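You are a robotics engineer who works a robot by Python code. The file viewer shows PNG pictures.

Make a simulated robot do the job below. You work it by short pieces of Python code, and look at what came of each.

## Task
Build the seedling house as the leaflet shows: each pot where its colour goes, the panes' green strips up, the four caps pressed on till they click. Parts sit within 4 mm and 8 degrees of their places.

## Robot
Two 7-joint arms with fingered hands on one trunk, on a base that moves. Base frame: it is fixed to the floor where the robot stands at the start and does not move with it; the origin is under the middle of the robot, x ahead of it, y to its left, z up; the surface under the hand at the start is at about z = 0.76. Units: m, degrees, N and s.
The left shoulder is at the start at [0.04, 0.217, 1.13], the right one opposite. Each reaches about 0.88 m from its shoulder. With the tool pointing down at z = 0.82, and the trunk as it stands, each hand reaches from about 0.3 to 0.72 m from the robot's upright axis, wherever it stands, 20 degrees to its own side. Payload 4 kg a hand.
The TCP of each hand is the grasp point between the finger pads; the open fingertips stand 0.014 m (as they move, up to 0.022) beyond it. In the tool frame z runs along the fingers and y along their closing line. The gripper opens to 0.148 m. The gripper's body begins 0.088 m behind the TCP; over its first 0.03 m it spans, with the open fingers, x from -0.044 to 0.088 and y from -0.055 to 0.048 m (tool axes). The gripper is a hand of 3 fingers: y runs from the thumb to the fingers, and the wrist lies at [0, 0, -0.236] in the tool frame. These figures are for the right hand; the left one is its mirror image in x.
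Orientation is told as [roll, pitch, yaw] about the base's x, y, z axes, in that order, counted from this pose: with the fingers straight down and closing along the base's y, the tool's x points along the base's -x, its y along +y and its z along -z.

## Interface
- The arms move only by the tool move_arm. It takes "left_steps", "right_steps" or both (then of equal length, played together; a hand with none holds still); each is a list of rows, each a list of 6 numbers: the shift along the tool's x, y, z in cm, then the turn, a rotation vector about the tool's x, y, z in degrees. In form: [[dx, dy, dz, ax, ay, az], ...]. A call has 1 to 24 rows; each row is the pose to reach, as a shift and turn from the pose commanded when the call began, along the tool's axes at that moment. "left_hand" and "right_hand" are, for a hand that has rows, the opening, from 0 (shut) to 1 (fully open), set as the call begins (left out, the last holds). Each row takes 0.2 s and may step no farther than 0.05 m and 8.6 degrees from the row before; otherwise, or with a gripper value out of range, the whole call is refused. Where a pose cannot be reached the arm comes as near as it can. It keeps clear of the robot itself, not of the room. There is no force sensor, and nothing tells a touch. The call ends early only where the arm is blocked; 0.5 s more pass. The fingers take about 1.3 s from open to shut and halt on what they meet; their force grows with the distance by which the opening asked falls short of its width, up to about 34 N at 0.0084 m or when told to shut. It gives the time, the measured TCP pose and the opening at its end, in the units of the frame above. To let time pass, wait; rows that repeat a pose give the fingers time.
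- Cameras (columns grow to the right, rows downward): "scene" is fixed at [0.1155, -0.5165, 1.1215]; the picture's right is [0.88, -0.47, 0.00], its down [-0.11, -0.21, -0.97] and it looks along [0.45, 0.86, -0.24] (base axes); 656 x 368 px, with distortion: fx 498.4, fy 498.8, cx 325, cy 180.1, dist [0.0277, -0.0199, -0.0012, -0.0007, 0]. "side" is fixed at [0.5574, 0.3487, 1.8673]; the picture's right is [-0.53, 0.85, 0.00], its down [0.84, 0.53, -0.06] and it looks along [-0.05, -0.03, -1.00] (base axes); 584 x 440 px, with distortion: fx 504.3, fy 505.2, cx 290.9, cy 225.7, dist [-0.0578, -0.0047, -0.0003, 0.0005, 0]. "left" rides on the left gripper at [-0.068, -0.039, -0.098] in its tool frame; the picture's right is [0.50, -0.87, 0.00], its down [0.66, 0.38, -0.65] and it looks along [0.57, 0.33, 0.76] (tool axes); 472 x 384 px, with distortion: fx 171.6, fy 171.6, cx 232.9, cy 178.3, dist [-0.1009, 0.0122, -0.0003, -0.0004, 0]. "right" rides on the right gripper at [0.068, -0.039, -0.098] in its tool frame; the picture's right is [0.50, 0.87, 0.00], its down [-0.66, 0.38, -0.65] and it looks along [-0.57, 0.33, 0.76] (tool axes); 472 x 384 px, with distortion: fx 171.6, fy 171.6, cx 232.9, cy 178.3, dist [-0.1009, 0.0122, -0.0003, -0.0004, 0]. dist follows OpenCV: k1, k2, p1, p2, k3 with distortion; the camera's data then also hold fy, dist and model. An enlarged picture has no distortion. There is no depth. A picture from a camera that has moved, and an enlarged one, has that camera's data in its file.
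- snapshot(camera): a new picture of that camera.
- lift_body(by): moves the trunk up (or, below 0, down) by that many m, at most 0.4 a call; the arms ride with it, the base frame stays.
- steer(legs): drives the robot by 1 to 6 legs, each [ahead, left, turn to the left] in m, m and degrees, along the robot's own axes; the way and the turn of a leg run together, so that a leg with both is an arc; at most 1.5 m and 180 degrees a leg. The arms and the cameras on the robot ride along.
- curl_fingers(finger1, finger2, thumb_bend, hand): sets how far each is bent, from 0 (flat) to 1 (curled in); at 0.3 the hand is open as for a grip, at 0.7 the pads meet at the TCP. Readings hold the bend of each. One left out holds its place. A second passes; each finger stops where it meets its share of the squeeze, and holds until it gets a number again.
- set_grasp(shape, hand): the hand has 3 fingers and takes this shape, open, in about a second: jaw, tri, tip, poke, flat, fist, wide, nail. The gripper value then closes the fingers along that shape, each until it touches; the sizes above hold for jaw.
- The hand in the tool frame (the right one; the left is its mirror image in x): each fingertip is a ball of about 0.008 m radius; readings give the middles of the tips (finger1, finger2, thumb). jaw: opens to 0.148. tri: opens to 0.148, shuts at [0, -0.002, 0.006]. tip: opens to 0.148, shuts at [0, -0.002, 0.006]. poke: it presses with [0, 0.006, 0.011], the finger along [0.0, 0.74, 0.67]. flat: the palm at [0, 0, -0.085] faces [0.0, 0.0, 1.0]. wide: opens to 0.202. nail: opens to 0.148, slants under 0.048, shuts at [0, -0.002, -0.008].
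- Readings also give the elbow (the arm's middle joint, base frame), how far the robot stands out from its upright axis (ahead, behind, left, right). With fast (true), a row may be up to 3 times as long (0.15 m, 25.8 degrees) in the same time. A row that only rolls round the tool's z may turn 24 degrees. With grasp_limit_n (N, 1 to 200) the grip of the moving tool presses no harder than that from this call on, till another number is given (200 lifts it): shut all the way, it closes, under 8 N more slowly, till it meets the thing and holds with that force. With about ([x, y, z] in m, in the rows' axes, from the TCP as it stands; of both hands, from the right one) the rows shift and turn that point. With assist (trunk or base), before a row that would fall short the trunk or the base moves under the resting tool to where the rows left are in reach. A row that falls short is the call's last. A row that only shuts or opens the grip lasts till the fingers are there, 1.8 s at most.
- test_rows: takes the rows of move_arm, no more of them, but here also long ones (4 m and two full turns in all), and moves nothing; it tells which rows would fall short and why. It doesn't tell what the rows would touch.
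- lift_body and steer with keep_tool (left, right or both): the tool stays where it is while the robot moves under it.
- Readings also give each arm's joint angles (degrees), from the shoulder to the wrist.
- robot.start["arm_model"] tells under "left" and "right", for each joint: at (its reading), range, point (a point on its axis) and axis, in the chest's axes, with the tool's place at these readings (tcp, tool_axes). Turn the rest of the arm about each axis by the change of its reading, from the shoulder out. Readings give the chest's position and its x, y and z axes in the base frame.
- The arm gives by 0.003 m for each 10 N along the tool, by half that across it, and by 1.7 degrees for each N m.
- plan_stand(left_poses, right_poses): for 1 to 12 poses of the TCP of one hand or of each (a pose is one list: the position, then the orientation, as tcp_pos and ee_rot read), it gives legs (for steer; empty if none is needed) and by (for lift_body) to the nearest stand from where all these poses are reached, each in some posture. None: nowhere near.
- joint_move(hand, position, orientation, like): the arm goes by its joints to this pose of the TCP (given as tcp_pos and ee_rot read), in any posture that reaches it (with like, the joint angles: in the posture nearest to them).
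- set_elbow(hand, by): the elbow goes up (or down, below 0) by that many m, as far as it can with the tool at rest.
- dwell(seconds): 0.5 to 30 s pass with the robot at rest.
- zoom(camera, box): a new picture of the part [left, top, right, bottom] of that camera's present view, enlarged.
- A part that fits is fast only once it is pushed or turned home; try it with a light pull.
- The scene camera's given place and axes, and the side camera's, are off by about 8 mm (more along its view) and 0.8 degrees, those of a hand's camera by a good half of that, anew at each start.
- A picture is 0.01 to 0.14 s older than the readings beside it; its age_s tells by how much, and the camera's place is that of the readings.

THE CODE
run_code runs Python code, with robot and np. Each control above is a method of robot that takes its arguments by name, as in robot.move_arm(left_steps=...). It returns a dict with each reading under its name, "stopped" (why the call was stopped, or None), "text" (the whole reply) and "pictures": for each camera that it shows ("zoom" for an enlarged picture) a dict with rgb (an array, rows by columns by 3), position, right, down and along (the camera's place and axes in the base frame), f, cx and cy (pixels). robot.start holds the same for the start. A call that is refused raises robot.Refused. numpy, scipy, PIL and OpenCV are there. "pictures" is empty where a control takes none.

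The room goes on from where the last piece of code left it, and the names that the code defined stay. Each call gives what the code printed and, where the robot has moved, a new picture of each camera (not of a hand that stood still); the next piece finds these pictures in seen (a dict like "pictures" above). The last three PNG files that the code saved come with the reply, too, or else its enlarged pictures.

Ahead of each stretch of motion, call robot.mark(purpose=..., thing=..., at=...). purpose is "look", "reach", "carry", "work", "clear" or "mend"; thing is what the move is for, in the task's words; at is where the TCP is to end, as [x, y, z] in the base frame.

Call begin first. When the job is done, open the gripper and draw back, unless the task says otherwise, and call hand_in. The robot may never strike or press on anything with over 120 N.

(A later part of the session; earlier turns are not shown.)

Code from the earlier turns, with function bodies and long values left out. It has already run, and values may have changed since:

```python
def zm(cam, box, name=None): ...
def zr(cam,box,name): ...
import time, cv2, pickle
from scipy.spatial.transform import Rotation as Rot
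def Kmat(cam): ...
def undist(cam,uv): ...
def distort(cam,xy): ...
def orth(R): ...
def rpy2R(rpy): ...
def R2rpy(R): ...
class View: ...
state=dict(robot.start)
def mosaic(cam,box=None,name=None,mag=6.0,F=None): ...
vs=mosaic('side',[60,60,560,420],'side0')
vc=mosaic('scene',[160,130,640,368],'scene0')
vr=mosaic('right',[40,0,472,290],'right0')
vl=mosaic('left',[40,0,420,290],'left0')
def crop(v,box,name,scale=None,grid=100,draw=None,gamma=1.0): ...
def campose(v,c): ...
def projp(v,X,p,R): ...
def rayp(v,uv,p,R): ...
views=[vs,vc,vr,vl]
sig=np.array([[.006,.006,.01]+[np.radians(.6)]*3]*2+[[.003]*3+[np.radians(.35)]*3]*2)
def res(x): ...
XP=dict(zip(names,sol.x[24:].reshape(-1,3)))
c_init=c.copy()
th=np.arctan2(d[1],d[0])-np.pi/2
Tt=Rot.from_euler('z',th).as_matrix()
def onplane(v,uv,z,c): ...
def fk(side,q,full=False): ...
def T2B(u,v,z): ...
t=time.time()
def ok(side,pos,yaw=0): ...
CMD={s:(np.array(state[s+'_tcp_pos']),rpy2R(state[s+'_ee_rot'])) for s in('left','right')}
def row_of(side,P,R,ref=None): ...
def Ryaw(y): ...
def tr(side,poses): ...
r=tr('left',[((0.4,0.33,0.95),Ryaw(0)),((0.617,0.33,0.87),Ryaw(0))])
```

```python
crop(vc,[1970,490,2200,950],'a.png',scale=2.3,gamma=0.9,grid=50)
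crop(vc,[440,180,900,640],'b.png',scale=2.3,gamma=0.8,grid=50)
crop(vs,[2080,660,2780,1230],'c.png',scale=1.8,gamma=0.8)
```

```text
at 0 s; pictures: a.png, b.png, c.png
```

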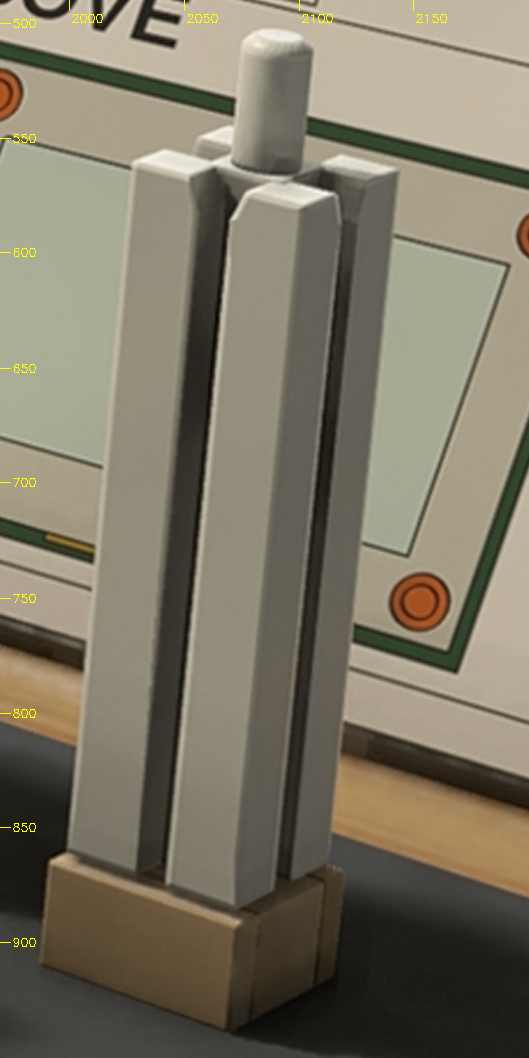

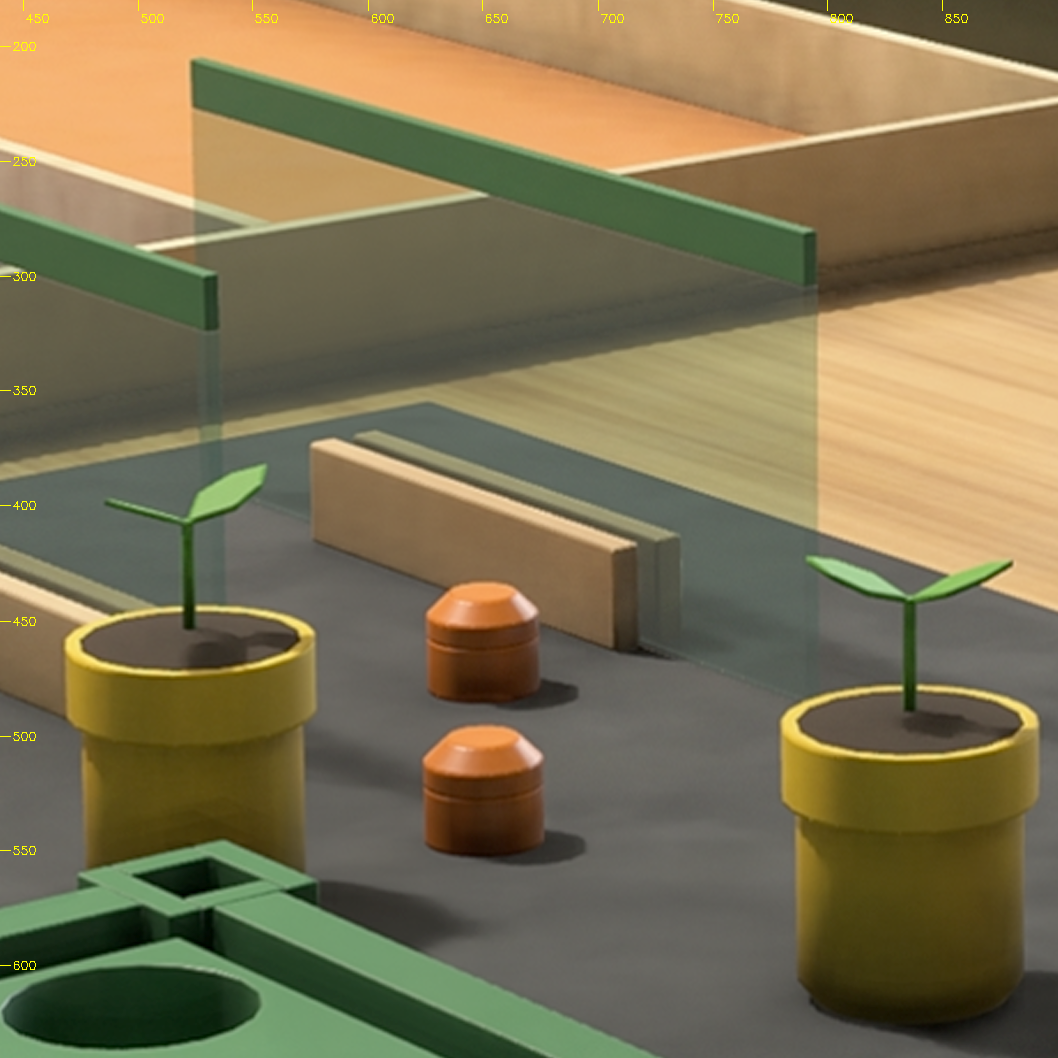

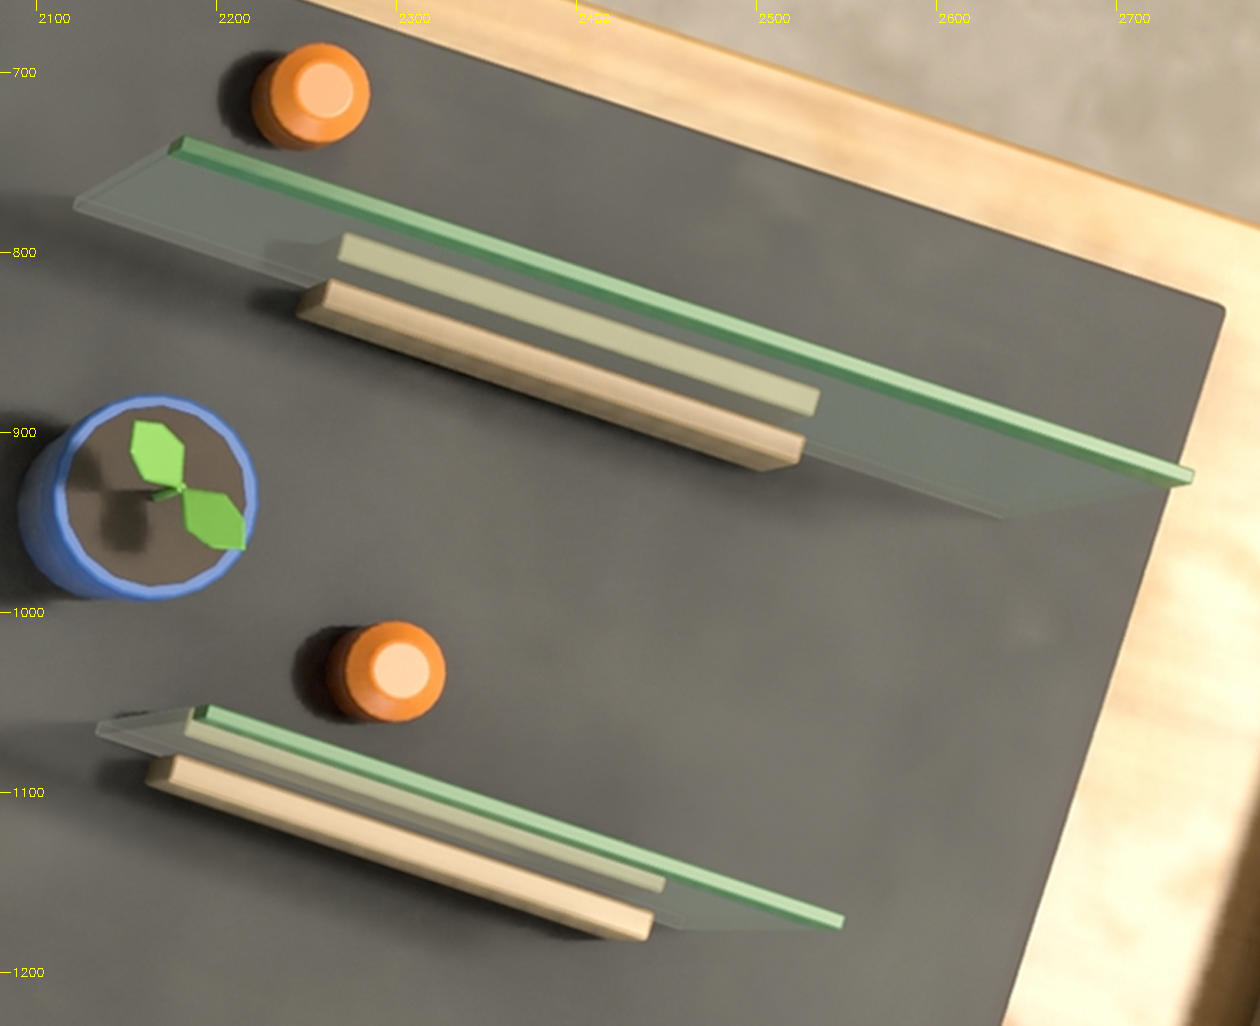

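```python
import scipy.ndimage as ndi
PAR={}; PRI={}   # name -> value array ; name -> (mean, sigma)
def addpar(n,val,sig,mean=None):
    val=np.atleast_1d(np.array(val,float)); PAR[n]=val.copy(); PRI[n]=(val.copy() if mean is None else np.array(mean,float),np.ones(len(val))*np.array(sig,float))
DN={}
def adddims(t,**k):
    DN[t]=list(k); addpar('dim_'+t,[x/1000 for x in k.values()],0.002)
def D(t,val=None): return dict(zip(DN[t],PAR['dim_'+t] if val is None else val))
adddims('base',a=68,b=105,so=13.3,si=7.3,ta=49.5,tb=81.5,ha=28,hb=60,hr=18.5,rw=6,tz=0,rz=0,pz=-17)
adddims('frame',a=95,b=133)
adddims('post',w=12,s=2.6,h=88,pr=4,ph=105,tw=6,tl=14)
adddims('pot',rb=17.5,rr=20,ri=17.5,h=45,hr=33)
adddims('cap',r=10,hs=13,rt=5.5,h=18)
adddims('paneL',l=99,t=1.5,s=8,h=88)
adddims('paneS',l=62,t=1.5,s=8,h=88)
adddims('roof',a=82,b=121,ha=68,hb=105,hr=5,t=6,ga=30,gb=7,gh=22)
adddims('mat',a=215,b=411.5)
def seg(p,q,n,m=0.12):
    p=np.array(p,float);q=np.array(q,float); s=np.linspace(m,1-m,n)[:,None]
    return p+(q-p)*s, np.tile((q-p)/np.linalg.norm(q-p),(n,1))
def circ(c,r,n):
    a=(np.arange(n)+.37)*2*np.pi/n
    return np.array(c,float)+r*np.c_[np.cos(a),np.sin(a),0*a], np.c_[-np.sin(a),np.cos(a),0*a]
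def rect(c,a,b,n,m=0.15,nb=None):
    x,y,z=c; nb=nb or n
    return [seg((x-a,y-b,z),(x+a,y-b,z),n,m),seg((x-a,y+b,z),(x+a,y+b,z),n,m),seg((x-a,y-b,z),(x-a,y+b,z),nb,m),seg((x+a,y-b,z),(x+a,y+b,z),nb,m)]
def sil(r,z0,z1,n,C):
    d=np.hypot(C[0],C[1]); a=np.arctan2(C[1],C[0]); b=np.arccos(min(0.999,r/max(d,1e-6)))
    return [seg((r*np.cos(a+s*b),r*np.sin(a+s*b),z0),(r*np.cos(a+s*b),r*np.sin(a+s*b),z1),n) for s in(1,-1)]
SG=[(-1,-1),(-1,1),(1,-1),(1,1)]
def prims(t,d,C):
    E=[]
    if t=='base':
        for i,j in SG:
            c=(i*d['a'],j*d['b'],0); E+=rect(c,d['si'],d['si'],4,0.2)
            x,y,o=c[0],c[1],d['so']
            E+=[seg((x+i*o,y-o,0),(x+i*o,y+o,0),5),seg((x-o,y+j*o,0),(x+o,y+j*o,0),5)]
        E+=rect((0,0,d['tz']),d['ta'],d['tb'],10,0.06,16)
        for i in(-1,1):
            for j in(-1,0,1): E.append(circ((i*d['ha'],j*d['hb'],d['tz']),d['hr'],28))
            for k in(-1,1):
                E.append(seg((i*d['a']+k*d['rw'],-d['b']+.02,d['rz']),(i*d['a']+k*d['rw'],d['b']-.02,d['rz']),14,0.02))
                E.append(seg((-d['a']+.02,i*d['b']+k*d['rw'],d['rz']),(d['a']-.02,i*d['b']+k*d['rw'],d['rz']),9,0.02))
    elif t in('frame','mat'): E+=rect((0,0,0),d['a'],d['b'],16,0.06,24)
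    elif t=='post':
        w,s,h=d['w'],d['s'],d['h']
        for i,j in SG:
            E+=[seg((i*w,j*w,0),(i*w,j*w,h),14,0.05),seg((i*w,j*s,0),(i*w,j*s,h-.006),7,0.06),seg((i*s,j*w,0),(i*s,j*w,h-.006),7,0.06)]
            E+=[seg((i*w,j*(s+.002),h),(i*w,j*w,h),3,0.25),seg((i*(s+.002),j*w,h),(i*w,j*w,h),3,0.25)]
            E+=[seg((i*w,j*s,0),(i*w,j*w,0),3,0.25),seg((i*s,j*w,0),(i*w,j*w,0),3,0.25)]
        E+=sil(d['pr'],h+.002,d['ph']-.003,5,C)
    elif t=='pot':
        E+=[circ((0,0,d['h']),d['rr'],32),circ((0,0,d['h']),d['ri'],32),circ((0,0,d['hr']),d['rr'],24)]+sil(d['rr'],d['hr'],d['h'],4,C)+sil(d['rb'],0.005,d['hr'],8,C)
    elif t=='cap':
        E+=[circ((0,0,d['h']),d['rt'],16),circ((0,0,d['hs']),d['r'],24),circ((0,0,0),d['r'],24)]+sil(d['r'],0.001,d['hs'],5,C)
    elif t in('paneL','paneS'):
        l,k,s,h=d['l'],d['t'],d['s'],d['h']
        for i in(-1,1):
            E+=[seg((i*k,-l,0),(i*k,l,0),30,0.02),seg((i*k,-l,-s),(i*k,l,-s),30,0.02),seg((-k,i*l,0),(k,i*l,0),3,0.3)]
            for j in(-1,1): E+=[seg((j*k,i*l,0),(j*k,i*l,-s),4,0.2)]
    elif t=='roof':
        E+=rect((0,0,0),d['a'],d['b'],16,0.04,24)+rect((0,0,-d['t']),d['a'],d['b'],8,0.04,12)
        for i,j in SG: E.append(circ((i*d['ha'],j*d['hb'],0),d['hr'],20))
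    return np.vstack([e[0] for e in E]),np.vstack([e[1] for e in E])
def solids(t):
    d=D(t)
    if t=='base':
        return [('b',(i*d['a'],j*d['b'],-.01),(d['so'],d['so'],.01)) for i,j in SG]+[('b',(0,0,d['tz']-.01),(d['ta'],d['tb'],.01))]+[('b',(i*d['a'],0,d['rz']-.01),(d['rw'],d['b'],.01)) for i in(-1,1)]+[('b',(0,i*d['b'],d['rz']-.01),(d['a'],d['rw'],.01)) for i in(-1,1)]
    if t=='post': return [('b',(0,0,d['h']/2),(d['w'],d['w'],d['h']/2)),('c',(0,0,(d['h']+d['ph'])/2),(d['pr'],(d['ph']-d['h'])/2))]
    if t=='pot': return [('c',(0,0,(d['h']+d['hr'])/2),(d['rr'],(d['h']-d['hr'])/2)),('c',(0,0,d['hr']/2),(d['rb'],d['hr']/2))]
    if t=='cap': return [('c',(0,0,d['hs']/2),(d['r'],d['hs']/2)),('c',(0,0,d['h']/2),(d['rt'],d['h']/2)),('c',(0,0,(d['h']+d['hs'])/4),((d['rt']+d['r'])/2,(d['h']+d['hs'])/4))]
    if t in('paneL','paneS'): return [('b',(0,0,-d['s']/2),(d['t'],d['l'],d['s']/2))]
    if t=='roof': return [('b',(0,0,-d['t']/2),(d['a'],d['b'],d['t']/2)),('b',(0,0,d['gh']/2),(d['ga'],d['gb'],d['gh']/2))]
    return []
def hit(sol,O,Dv,eps):
    k,c,h=sol; O=O-np.array(c); Dv=np.where(np.abs(Dv)<1e-9,1e-9,Dv)
    if k=='b':
        h=np.array(h)-eps; t1=(-h-O)/Dv; t2=(h-O)/Dv
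        lo=np.minimum(t1,t2).max(1); hi=np.maximum(t1,t2).min(1)
    else:
        r,hz=h[0]-eps,h[1]-eps; a=Dv[:,0]**2+Dv[:,1]**2; b=O[:,0]*Dv[:,0]+O[:,1]*Dv[:,1]; cc=O[:,0]**2+O[:,1]**2-r*r
        ds=b*b-a*cc; s=np.sqrt(np.maximum(ds,0)); t1=(-hz-O[:,2])/Dv[:,2]; t2=(hz-O[:,2])/Dv[:,2]
        lo=np.maximum((-b-s)/a,np.minimum(t1,t2)); hi=np.where(ds>0,np.minimum((-b+s)/a,np.maximum(t1,t2)),-1)
    return (hi>np.maximum(lo,0))&(lo<1)
OT={}; CUR={}
def addobj(name,key,t,pos,yaw,sp=0.005,sy=3,st=0.02,rot=None):
    # pose parameters: x y z, tilt x, tilt y (world), yaw
    n='o_'+key; OT[n]=t; CUR[name]=n
    addpar(n,list(pos)+list(rot if rot is not None else (0,0))+[np.radians(yaw)],list(np.ones(3)*sp)+[np.radians(st)]*2+[np.radians(sy)]); return n
def opose(x): return x[:3],Rot.from_rotvec([x[3],x[4],0]).as_matrix()@Rot.from_euler('z',x[5]).as_matrix()
for i,cam in enumerate(['side','scene','right','left']): addpar('c_'+cam,c_init[i],sig[i],mean=np.zeros(6))
def regview(v,noise=None):
    v.objs=dict(CUR); v.obs={}
    if v.cam in('left','right'): addpar('n_'+v.name,np.zeros(6),noise or [.0005]*3+[np.radians(.07)]*3)
def vpose(v,c=None,n=None):
    c=PAR['c_'+v.cam] if c is None else c
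    if n is None: n=PAR.get('n_'+v.name,np.zeros(6))
    return campose(v,c+n)
def proj(v,X): return projp(v,X,*vpose(v))
def FING(v):
    # capsules of the own fingers (world), from the tip readings
    out=[]
    for tip in v.tips:
        r=np.hypot(tip[0],tip[1]); e=np.array([tip[0],tip[1],0])/max(r,1e-6); s=(0.082-r)/0.074
        a,b=np.radians(36-36*s),np.radians(20-45*s); z=np.array([0,0,1.])
        j0=e*.036-z*.085; j1=j0+.048*(e*np.sin(a)+z*np.cos(a)); j2=j1+.033*(e*np.sin(b)+z*np.cos(b))
        for p,q in((j0,j1),(j1,j2),(j2,tip)):
            for w in np.linspace(0,1,6): out.append(v.tp+v.tR@(p+(q-p)*w))
    return np.array(out)
def visible(v,on,Pw,Cw):
    vis=np.ones(len(Pw),bool)
    for n2 in v.objs.values():
        p,R=opose(PAR[n2]); O=(Pw-p)@R; Dv=(Cw-Pw)@R
        for s in solids(OT[n2]): vis&=~hit(s,O,Dv,0.00015 if n2==on else -0.001)
    for Fp,rad in getattr(v,'occ',[]):
        Dv=Cw-Pw; L=np.linalg.norm(Dv,axis=1); Dn=Dv/L[:,None]
        W=Fp[None]-Pw[:,None]; tt=np.clip((W*Dn[:,None]).sum(2),0,None); dd=np.linalg.norm(W-tt[...,None]*Dn[:,None],axis=2)
        vis&=dd.min(1)>rad
    return vis
def search(v,on,rng,thr=2.0):
    t=OT[on]; p,R=opose(PAR[on]); Cw,Rc=vpose(v)
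    P,T=prims(t,D(t),R.T@(Cw-p)); Pw=P@R.T+p; Tw=T@R.T
    dep=(Pw-Cw)@Rc[:,2]; uv=projp(v,Pw,Cw,Rc); tt=(projp(v,Pw+1e-4*Tw,Cw,Rc)-uv); tn=np.linalg.norm(tt,axis=1); tt/=np.maximum(tn,1e-9)[:,None]; nn=np.c_[-tt[:,1],tt[:,0]]
    H,W=v.img.shape[:2]; m=rng+8
    ok=(dep>0.03)&(uv[:,0]>m)&(uv[:,0]<W-m)&(uv[:,1]>m)&(uv[:,1]<H-m)&(tn>0.25*1e-4*v.f/np.maximum(dep,.03))
    if ok.sum()<3: return None
    ok&=visible(v,on,Pw,Cw); idx=np.where(ok)[0]
    if len(idx)<3: return None
    s=np.arange(-rng-4,rng+4.01,0.5); k=np.array([-2,-1,0,1,2.])
    Q=uv[idx,None,None,:]+s[None,:,None,None]*nn[idx,None,None,:]+k[None,None,:,None]*tt[idx,None,None,:]
    I=cv2.remap(v.img,Q[...,0].reshape(len(idx),-1).astype(np.float32),Q[...,1].reshape(len(idx),-1).astype(np.float32),cv2.INTER_LINEAR).astype(np.float32).reshape(len(idx),len(s),len(k),3)
    good=I.sum(3).min((1,2))>3
    G=np.linalg.norm(ndi.gaussian_filter1d(I.mean(2),1.6,axis=1,order=1),axis=2)*2
    pk=np.zeros_like(G,bool); pk[:,1:-1]=(G[:,1:-1]>=G[:,:-2])&(G[:,1:-1]>G[:,2:])
    sc=np.where(pk&(np.abs(s)<=rng)[None],G*np.exp(-0.5*(s/(rng*0.6))**2)[None],0); j=sc.argmax(1); a=np.arange(len(idx)); g=G[a,j]
    good&=(sc[a,j]>0)&(g>thr); j=np.clip(j,1,len(s)-2)
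    den=G[a,j-1]-2*G[a,j]+G[a,j+1]; off=s[j]+0.5*np.clip(0.5*(G[a,j-1]-G[a,j+1])/np.where(np.abs(den)<1e-6,-1e-6,den),-1,1)
    if good.sum()<3: return None
    sg=np.sqrt(0.6**2+(0.00015*v.f/dep[idx])**2+(3/np.maximum(g,.1))**2)
    return dict(idx=idx[good],uv=(uv[idx]+off[:,None]*nn[idx])[good],n=nn[idx][good],sg=sg[good],nvis=len(idx))
def blockres(v,on,o,c,n,x,dv,pre=None):
    p,R=opose(x); Cw,Rc=campose(v,c+n)
    P=pre if pre is not None else prims(OT[on],D(OT[on],dv),R.T@(Cw-p))[0][o['idx']]
    return ((projp(v,P@R.T+p,Cw,Rc)-o['uv'])*o['n']).sum(1)/o['sg'],P
EXTRA={}  # name -> (list of parameter names, function of their values)
def solve(views,free,iters=3,verbose=False):
    free=[f for f in free if f in PAR]; off={}; N=0
    for f in free: off[f]=N; N+=len(PAR[f])
    for it in range(iters):
        Hh=np.zeros((N,N)); g=np.zeros(N); tot=[]
        for v in views:
            for on,o in v.obs.items():
                if o is None: continue
                keys=['c_'+v.cam,'n_'+v.name,on,'dim_'+OT[on]]
                if not any(k in off for k in keys): continue
                vals=[PAR.get(k,np.zeros(6)) for k in keys]
                r,P=blockres(v,on,o,*vals); cols=[];ix=[]; Jc=None
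                for a,k in enumerate(keys):
                    if k not in off: continue
                    if a==1 and Jc is not None: cols+=Jc; ix+=list(range(off[k],off[k]+6)); continue
                    cc=[]
                    for j in range(len(vals[a])):
                        vv=list(vals); vv[a]=vals[a].copy(); vv[a][j]+=1e-6
                        cc.append((blockres(v,on,o,*vv,pre=None if a==3 else P)[0]-r)/1e-6)
                    if a==0: Jc=cc
                    cols+=cc; ix+=list(range(off[k],off[k]+len(cc)))
                J=np.array(cols).T; w=1/(1+(r/1.5)**2)*0.3
                Hh[np.ix_(ix,ix)]+=J.T@(J*w[:,None]); g[ix]+=J.T@(w*r); tot.append(r)
        for nm,(keys,fn) in EXTRA.items():
            if not any(k in off for k in keys): continue
            vals=[PAR[k] for k in keys]; r=np.atleast_1d(fn(*vals)); cols=[];ix=[]
            for a,k in enumerate(keys):
                if k not in off: continue
                for j in range(len(vals[a])):
                    vv=list(vals); vv[a]=vals[a].copy(); vv[a][j]+=1e-6; cols.append((np.atleast_1d(fn(*vv))-r)/1e-6); ix.append(off[k]+j)
            J=np.array(cols).T; Hh[np.ix_(ix,ix)]+=J.T@J; g[ix]+=J.T@r
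        for f in free:
            m,s=PRI[f]; ix=np.arange(off[f],off[f]+len(m)); Hh[ix,ix]+=1/s**2; g[ix]+=(PAR[f]-m)/s**2
        dx=-np.linalg.solve(Hh,g)
        for f in free: PAR[f]=PAR[f]+dx[off[f]:off[f]+len(PAR[f])]
    Cv=np.linalg.inv(Hh); sd={f:np.sqrt(np.diag(Cv)[off[f]:off[f]+len(PAR[f])]) for f in free}
    if verbose and tot: r=np.concatenate(tot); print('n',len(r),'median|r|',np.median(np.abs(r)).round(2))
    return sd
def find(v,rng,names=None):
    for nm,on in v.objs.items():
        if names is None or nm in names: v.obs[on]=search(v,on,rng)
def overlay(v,box,name,names=None,scale=None,gamma=0.8,found=False):
    dr=[]; Cw,Rc=vpose(v)
    for nm,on in v.objs.items():
        if names is not None and nm not in names: continue
        t=OT[on]; p,R=opose(PAR[on]); P,_=prims(t,D(t),R.T@(Cw-p)); Pw=P@R.T+p
        ok=visible(v,on,Pw,Cw)&((Pw-Cw)@Rc[:,2]>0.02)
        if ok.any(): dr.append((projp(v,Pw[ok],Cw,Rc),(255,0,255)))
        if found and v.obs.get(on): dr.append((v.obs[on]['uv'],(0,255,255)))
    return crop(v,box,name,scale=scale,draw=dr,gamma=gamma)
TY=np.degrees(th); mean=lambda *k:np.mean([XP[a] for a in k],0); Z=np.array([0,0,1.])
addobj('base','base0','base',mean('sNR','sNL','sFR','sFL'),TY)
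addobj('frame','frame0','frame',mean('sNR','sNL','sFR','sFL')-Z*0.019,TY)
addobj('roof','roof0','roof',mean('hNR','hNL','hFR','hFL'),TY-0.1)
addobj('mat','mat0','mat',mean('mNL','mFR'),TY)
for k in('red1','red2','blue1','blue2','yelA','yelB'): addobj(k,k+'0','pot',XP[k]-Z*0.045,0,sy=0.01)
for i in'1234':
    addobj('cap'+i,'cap'+i+'0','cap',XP['cap'+i]-Z*0.018,0,sy=0.01)
    addobj('post'+i,'post'+i+'0','post',XP['post'+i]-Z*0.105,TY,st=0.2)
    addobj('pane'+i,'pane'+i+'0','paneL' if i in'14' else 'paneS',mean('P'+i+'R','P'+i+'L'),TY,st=0.3)
for k in('red1','red2','blue1','blue2','yelA','yelB','cap1','cap2','cap3','cap4'):
    EXTRA['on_'+k]=([CUR[k],CUR['mat']],lambda a,b:(a[2]-b[2])/0.0003)
for v in views:
    regview(v)
    if v.cam in('left','right'): v.occ=[(FING(v),0.014)]
overlay(vs,[200,280,1500,1380],'a.png'); overlay(vc,[100,100,1400,1100],'b.png'); overlay(vr,[1000,500,3200,1750],'c.png')
```

```text
Traceback (most recent call last):
  File "code19", line 15, in <module>
    adddims('paneL',l=99,t=1.5,s=8,h=88)
    ~~~~~~~^^^^^^^^^^^^^^^^^^^^^^^^^^^^^
TypeError: adddims() got multiple values for argument 't'
at 0 s; pictures: none, as the robot has not moved
```

```python
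import linecache
src=''.join(linecache.getlines('code19')); print(len(src))
src=src.replace("def adddims(t,**k):","def adddims(t,/,**k):")
exec(src)
```

```text
13146
at 0 s; pictures: a.png, b.png, c.png
```

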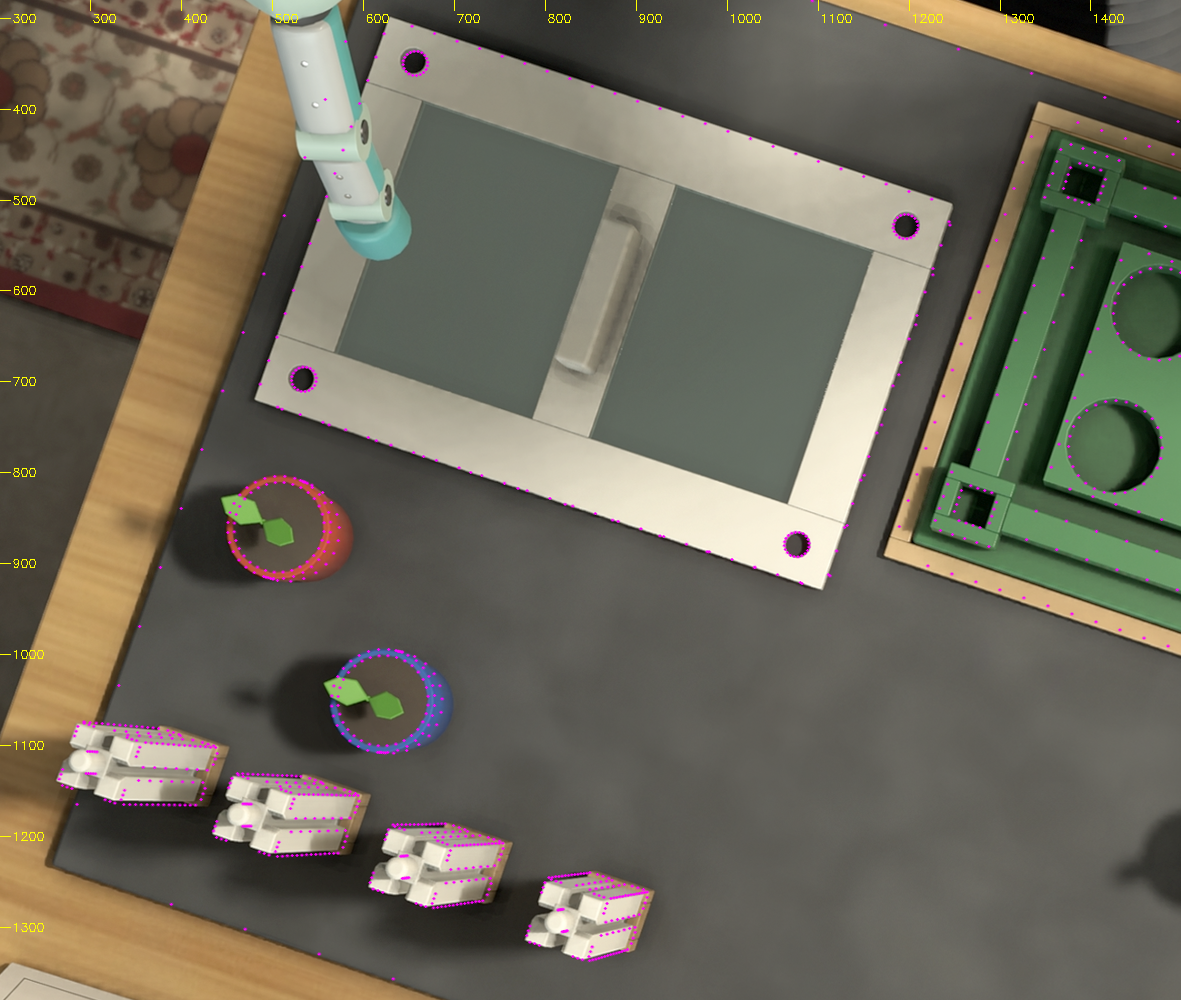

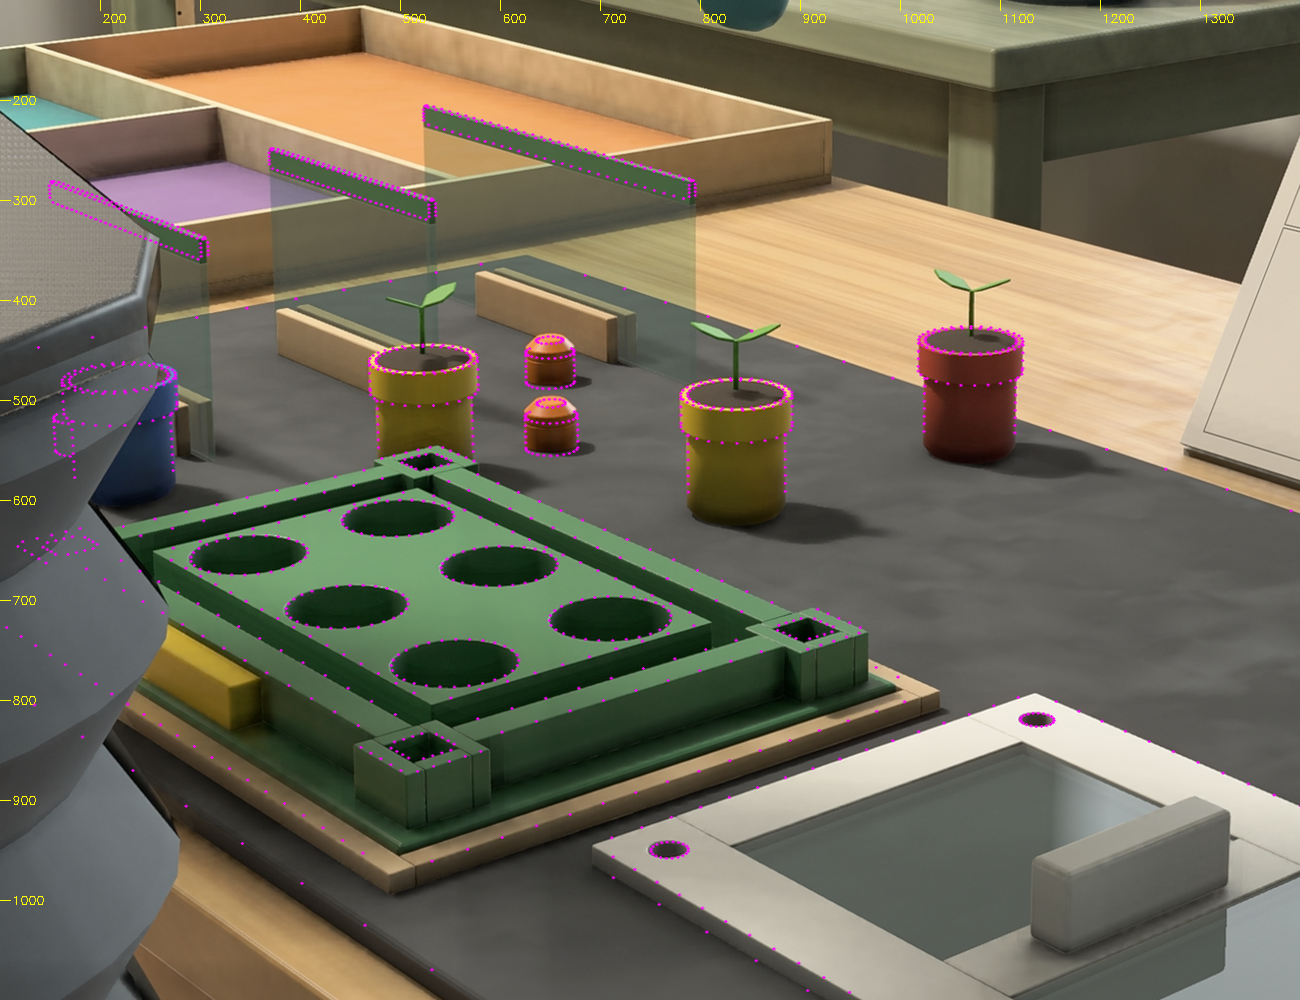

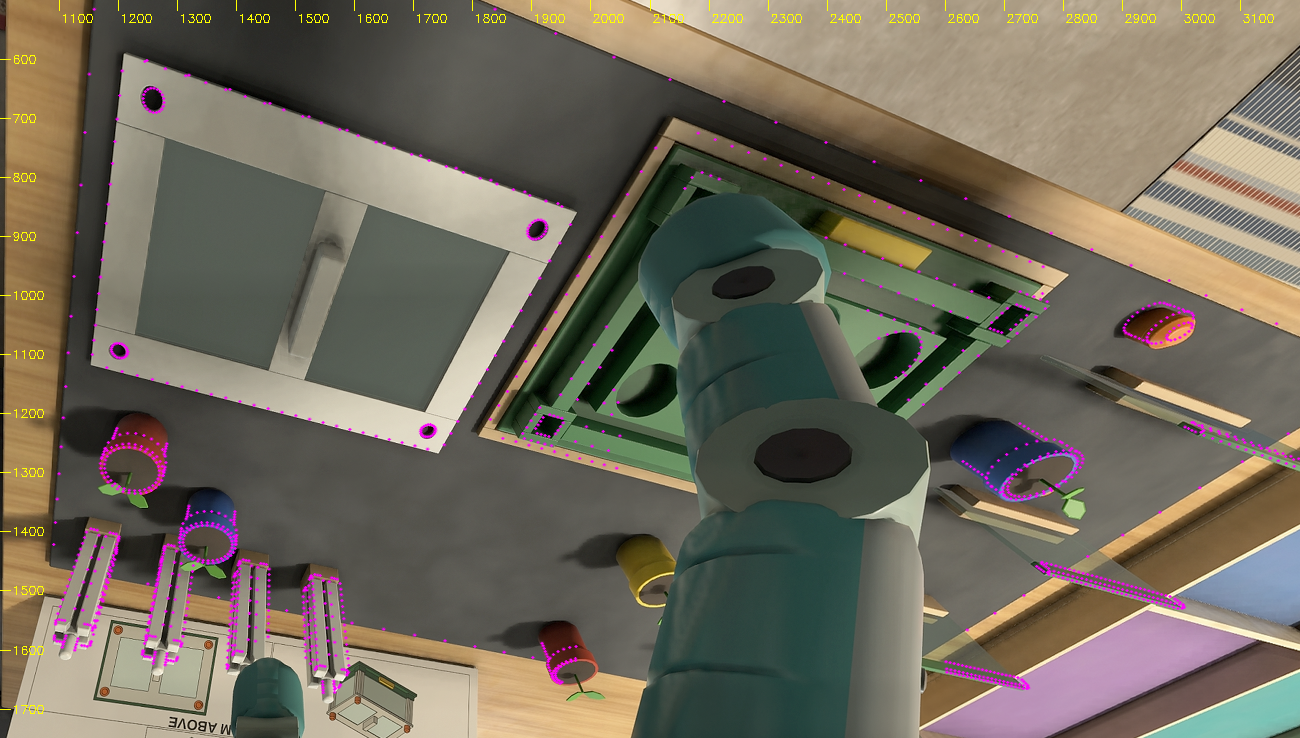

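```python
_vis0=visible
def visible(v,on,Pw,Cw):
    vis=_vis0(v,on,Pw,Cw)
    if getattr(v,'polys',None):
        uv=proj(v,Pw)
        for poly in v.polys:
            pl=np.array(poly,np.float32)
            vis&=np.array([cv2.pointPolygonTest(pl,(float(a),float(b)),False)<0 for a,b in uv])
    return vis
vc.polys=[[(0,0),(110,190),(275,330),(270,560),(285,700),(295,940),(295,1429),(0,1429)]]
vs.polys=[[(330,0),(950,0),(950,150),(700,260),(620,330),(670,540),(600,580),(500,400),(330,200)],[(1880,0),(1880,480),(2060,640),(2330,640),(3077,560),(3077,0)]]
PAR['dim_frame'][:]=[.099,.136]; PRI['dim_frame']=(PAR['dim_frame'].copy(),PRI['dim_frame'][1])
def fitall(views,rngs=(9,6,4,4),free=None):
    for rg in rngs:
        for v in views: find(v,rg)
        sd=solve(views,free or list(PAR),iters=3,verbose=True)
    return sd
def report(sd=None,names=None):
    for nm,on in CUR.items():
        if names and nm not in names: continue
        x=PAR[on]; print(f'{nm:6s}',x[:3],'uv',(Tt.T@x[:3])[:2],'tilt',np.degrees(x[3:5]).round(2),'yaw %.2f'%np.degrees(x[5]), '' if not sd or on not in sd else ('sd',(sd[on][:3]*1000).round(2)))
def repdims():
    for t_ in DN: print(t_,{k:round(float(x)*1000,2) for k,x in D(t_).items()})
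def repcams():
    for k in PAR:
        if k[:2] in('c_','n_'): print(k,(PAR[k][:3]*1000).round(2),np.degrees(PAR[k][3:]).round(3))
t=time.time(); sd=fitall(views); print(time.time()-t); report(sd); repdims(); repcams()
overlay(vr,[1000,1100,1700,1750],'a.png'); overlay(vc,[1450,350,2250,1100],'b.png'); overlay(vl,[650,0,1900,900],'c.png')
```

```text
n 5653 median|r| 0.69
n 5695 median|r| 0.42
n 5695 median|r| 0.38
n 5691 median|r| 0.38
5.067308187484741
base   [0.3925 0.3226 0.7885] uv [0.4574 0.2212] tilt [-0.   -0.01] yaw 13.54 ('sd', array([0.95, 0.96, 0.96]))
frame  [0.3925 0.3227 0.7704] uv [0.4574 0.2212] tilt [-0. -0.] yaw 13.51 ('sd', array([0.95, 0.96, 0.97]))
roof   [0.4915 0.0643 0.7703] uv [ 0.4929 -0.0532] tilt [-0.   -0.01] yaw 13.54 ('sd', array([1.12, 1.11, 0.97]))
mat    [0.4955 0.3477 0.7638] uv [0.5635 0.2213] tilt [0.   0.02] yaw 13.53 ('sd', array([0.94, 0.95, 0.97]))
red1   [0.6501 0.4328 0.7639] uv [0.7338 0.2676] tilt [-0. -0.] yaw 0.00 ('sd', array([1.04, 1.06, 0.98]))
red2   [0.6352 0.0146 0.7639] uv [ 0.6208 -0.1353] tilt [-0.  0.] yaw 0.00 ('sd', array([1.24, 1.24, 0.98]))
blue1  [0.3474 0.5244 0.7636] uv [0.4611 0.4278] tilt [-0. -0.] yaw 0.00 ('sd', array([1.07, 1.06, 0.98]))
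blue2  [0.6705 0.0852 0.7639] uv [ 0.6717 -0.075 ] tilt [-0.  0.] yaw -0.00 ('sd', array([1.17, 1.19, 0.98]))
yelA   [0.5395 0.4078 0.7638] uv [0.6203 0.2693] tilt [0. 0.] yaw -0.00 ('sd', array([0.97, 0.97, 0.98]))
yelB   [0.4539 0.4998 0.7637] uv [0.5588 0.3789] tilt [-0. -0.] yaw -0.00 ('sd', array([1.02, 1.01, 0.98]))
cap1   [0.2542 0.5151 0.764 ] uv [0.3683 0.4408] tilt [-0.  0.] yaw 0.00 ('sd', array([1.13, 1.13, 0.98]))
post1  [0.7383 0.0233 0.7782] uv [ 0.7231 -0.1512] tilt [-0.05 -0.05] yaw 13.19 ('sd', array([1.31, 1.33, 0.97]))
pane1  [0.2728 0.5835 0.8515] uv [0.4025 0.5029] tilt [-0.1   0.31] yaw 13.52 ('sd', array([1.18, 1.18, 0.97]))
cap2   [0.3459 0.5886 0.7638] uv [0.4747 0.4907] tilt [-0. -0.] yaw 0.00 ('sd', array([1.15, 1.13, 1.  ]))
post2  [0.7242 0.0817 0.7778] uv [ 0.7231 -0.091 ] tilt [-0.13  0.08] yaw 13.24 ('sd', array([1.22, 1.25, 0.97]))
pane2  [0.3705 0.6069 0.8516] uv [0.503  0.5026] tilt [0.01 0.07] yaw 13.58 ('sd', array([1.16, 1.13, 0.95]))
cap3   [0.5078 0.5097 0.7642] uv [0.6136 0.3758] tilt [ 0. -0.] yaw 0.00 ('sd', array([1.03, 1.02, 0.98]))
post3  [0.7102 0.1405 0.7776] uv [ 0.7233 -0.0306] tilt [-0.11  0.09] yaw 12.33 ('sd', array([1.16, 1.19, 0.98]))
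pane3  [0.4683 0.6304 0.8517] uv [0.6036 0.5024] tilt [-0.04  0.05] yaw 13.57 ('sd', array([1.17, 1.14, 0.95]))
cap4   [0.5404 0.593  0.7643] uv [0.6648 0.4491] tilt [ 0. -0.] yaw 0.00 ('sd', array([1.13, 1.11, 0.98]))
post4  [0.6958 0.1988 0.7779] uv [0.723  0.0294] tilt [-0.25  0.15] yaw 12.72 ('sd', array([1.11, 1.13, 0.97]))
pane4  [0.5663 0.6541 0.8517] uv [0.7044 0.5024] tilt [ 0.07 -0.36] yaw 13.59 ('sd', array([1.22, 1.2 , 0.95]))
base {'a': 68.36, 'b': 105.48, 'so': 13.27, 'si': 7.51, 'ta': 50.22, 'tb': 82.39, 'ha': 28.14, 'hb': 60.29, 'hr': 18.63, 'rw': 5.87, 'tz': 0.01, 'rz': -0.0, 'pz': -17.0}
frame {'a': 97.34, 'b': 134.36}
post {'w': 11.02, 's': 2.0, 'h': 90.11, 'pr': 3.96, 'ph': 104.96, 'tw': 6.0, 'tl': 14.0}
pot {'rb': 17.78, 'rr': 19.97, 'ri': 17.61, 'h': 44.96, 'hr': 33.36}
cap {'r': 9.91, 'hs': 14.53, 'rt': 5.77, 'h': 18.32}
paneL {'l': 99.54, 't': 1.35, 's': 9.75, 'h': 88.0}
paneS {'l': 62.17, 't': 1.38, 's': 9.54, 'h': 88.0}
roof {'a': 82.37, 'b': 120.5, 'ha': 68.34, 'hb': 105.51, 'hr': 5.22, 't': 5.56, 'ga': 30.0, 'gb': 7.0, 'gh': 22.0}
mat {'a': 216.45, 'b': 411.41}
c_side [-2.68 -1.19 -3.11] [-0.428  0.002  0.109]
c_scene [ -2.78   4.8  -13.5 ] [ 0.806 -0.121 -0.677]
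c_right [ 2.01 -1.23  1.99] [ 0.176  0.096 -0.161]
c_left [ 1.03 -1.7   1.85] [ 0.201 -0.168 -0.219]
n_right0 [ 0.06 -0.03  0.06] [ 0.007  0.004 -0.006]
n_left0 [ 0.03 -0.05  0.05] [ 0.008 -0.007 -0.009]
at 0 s; pictures: a.png, b.png, c.png
```

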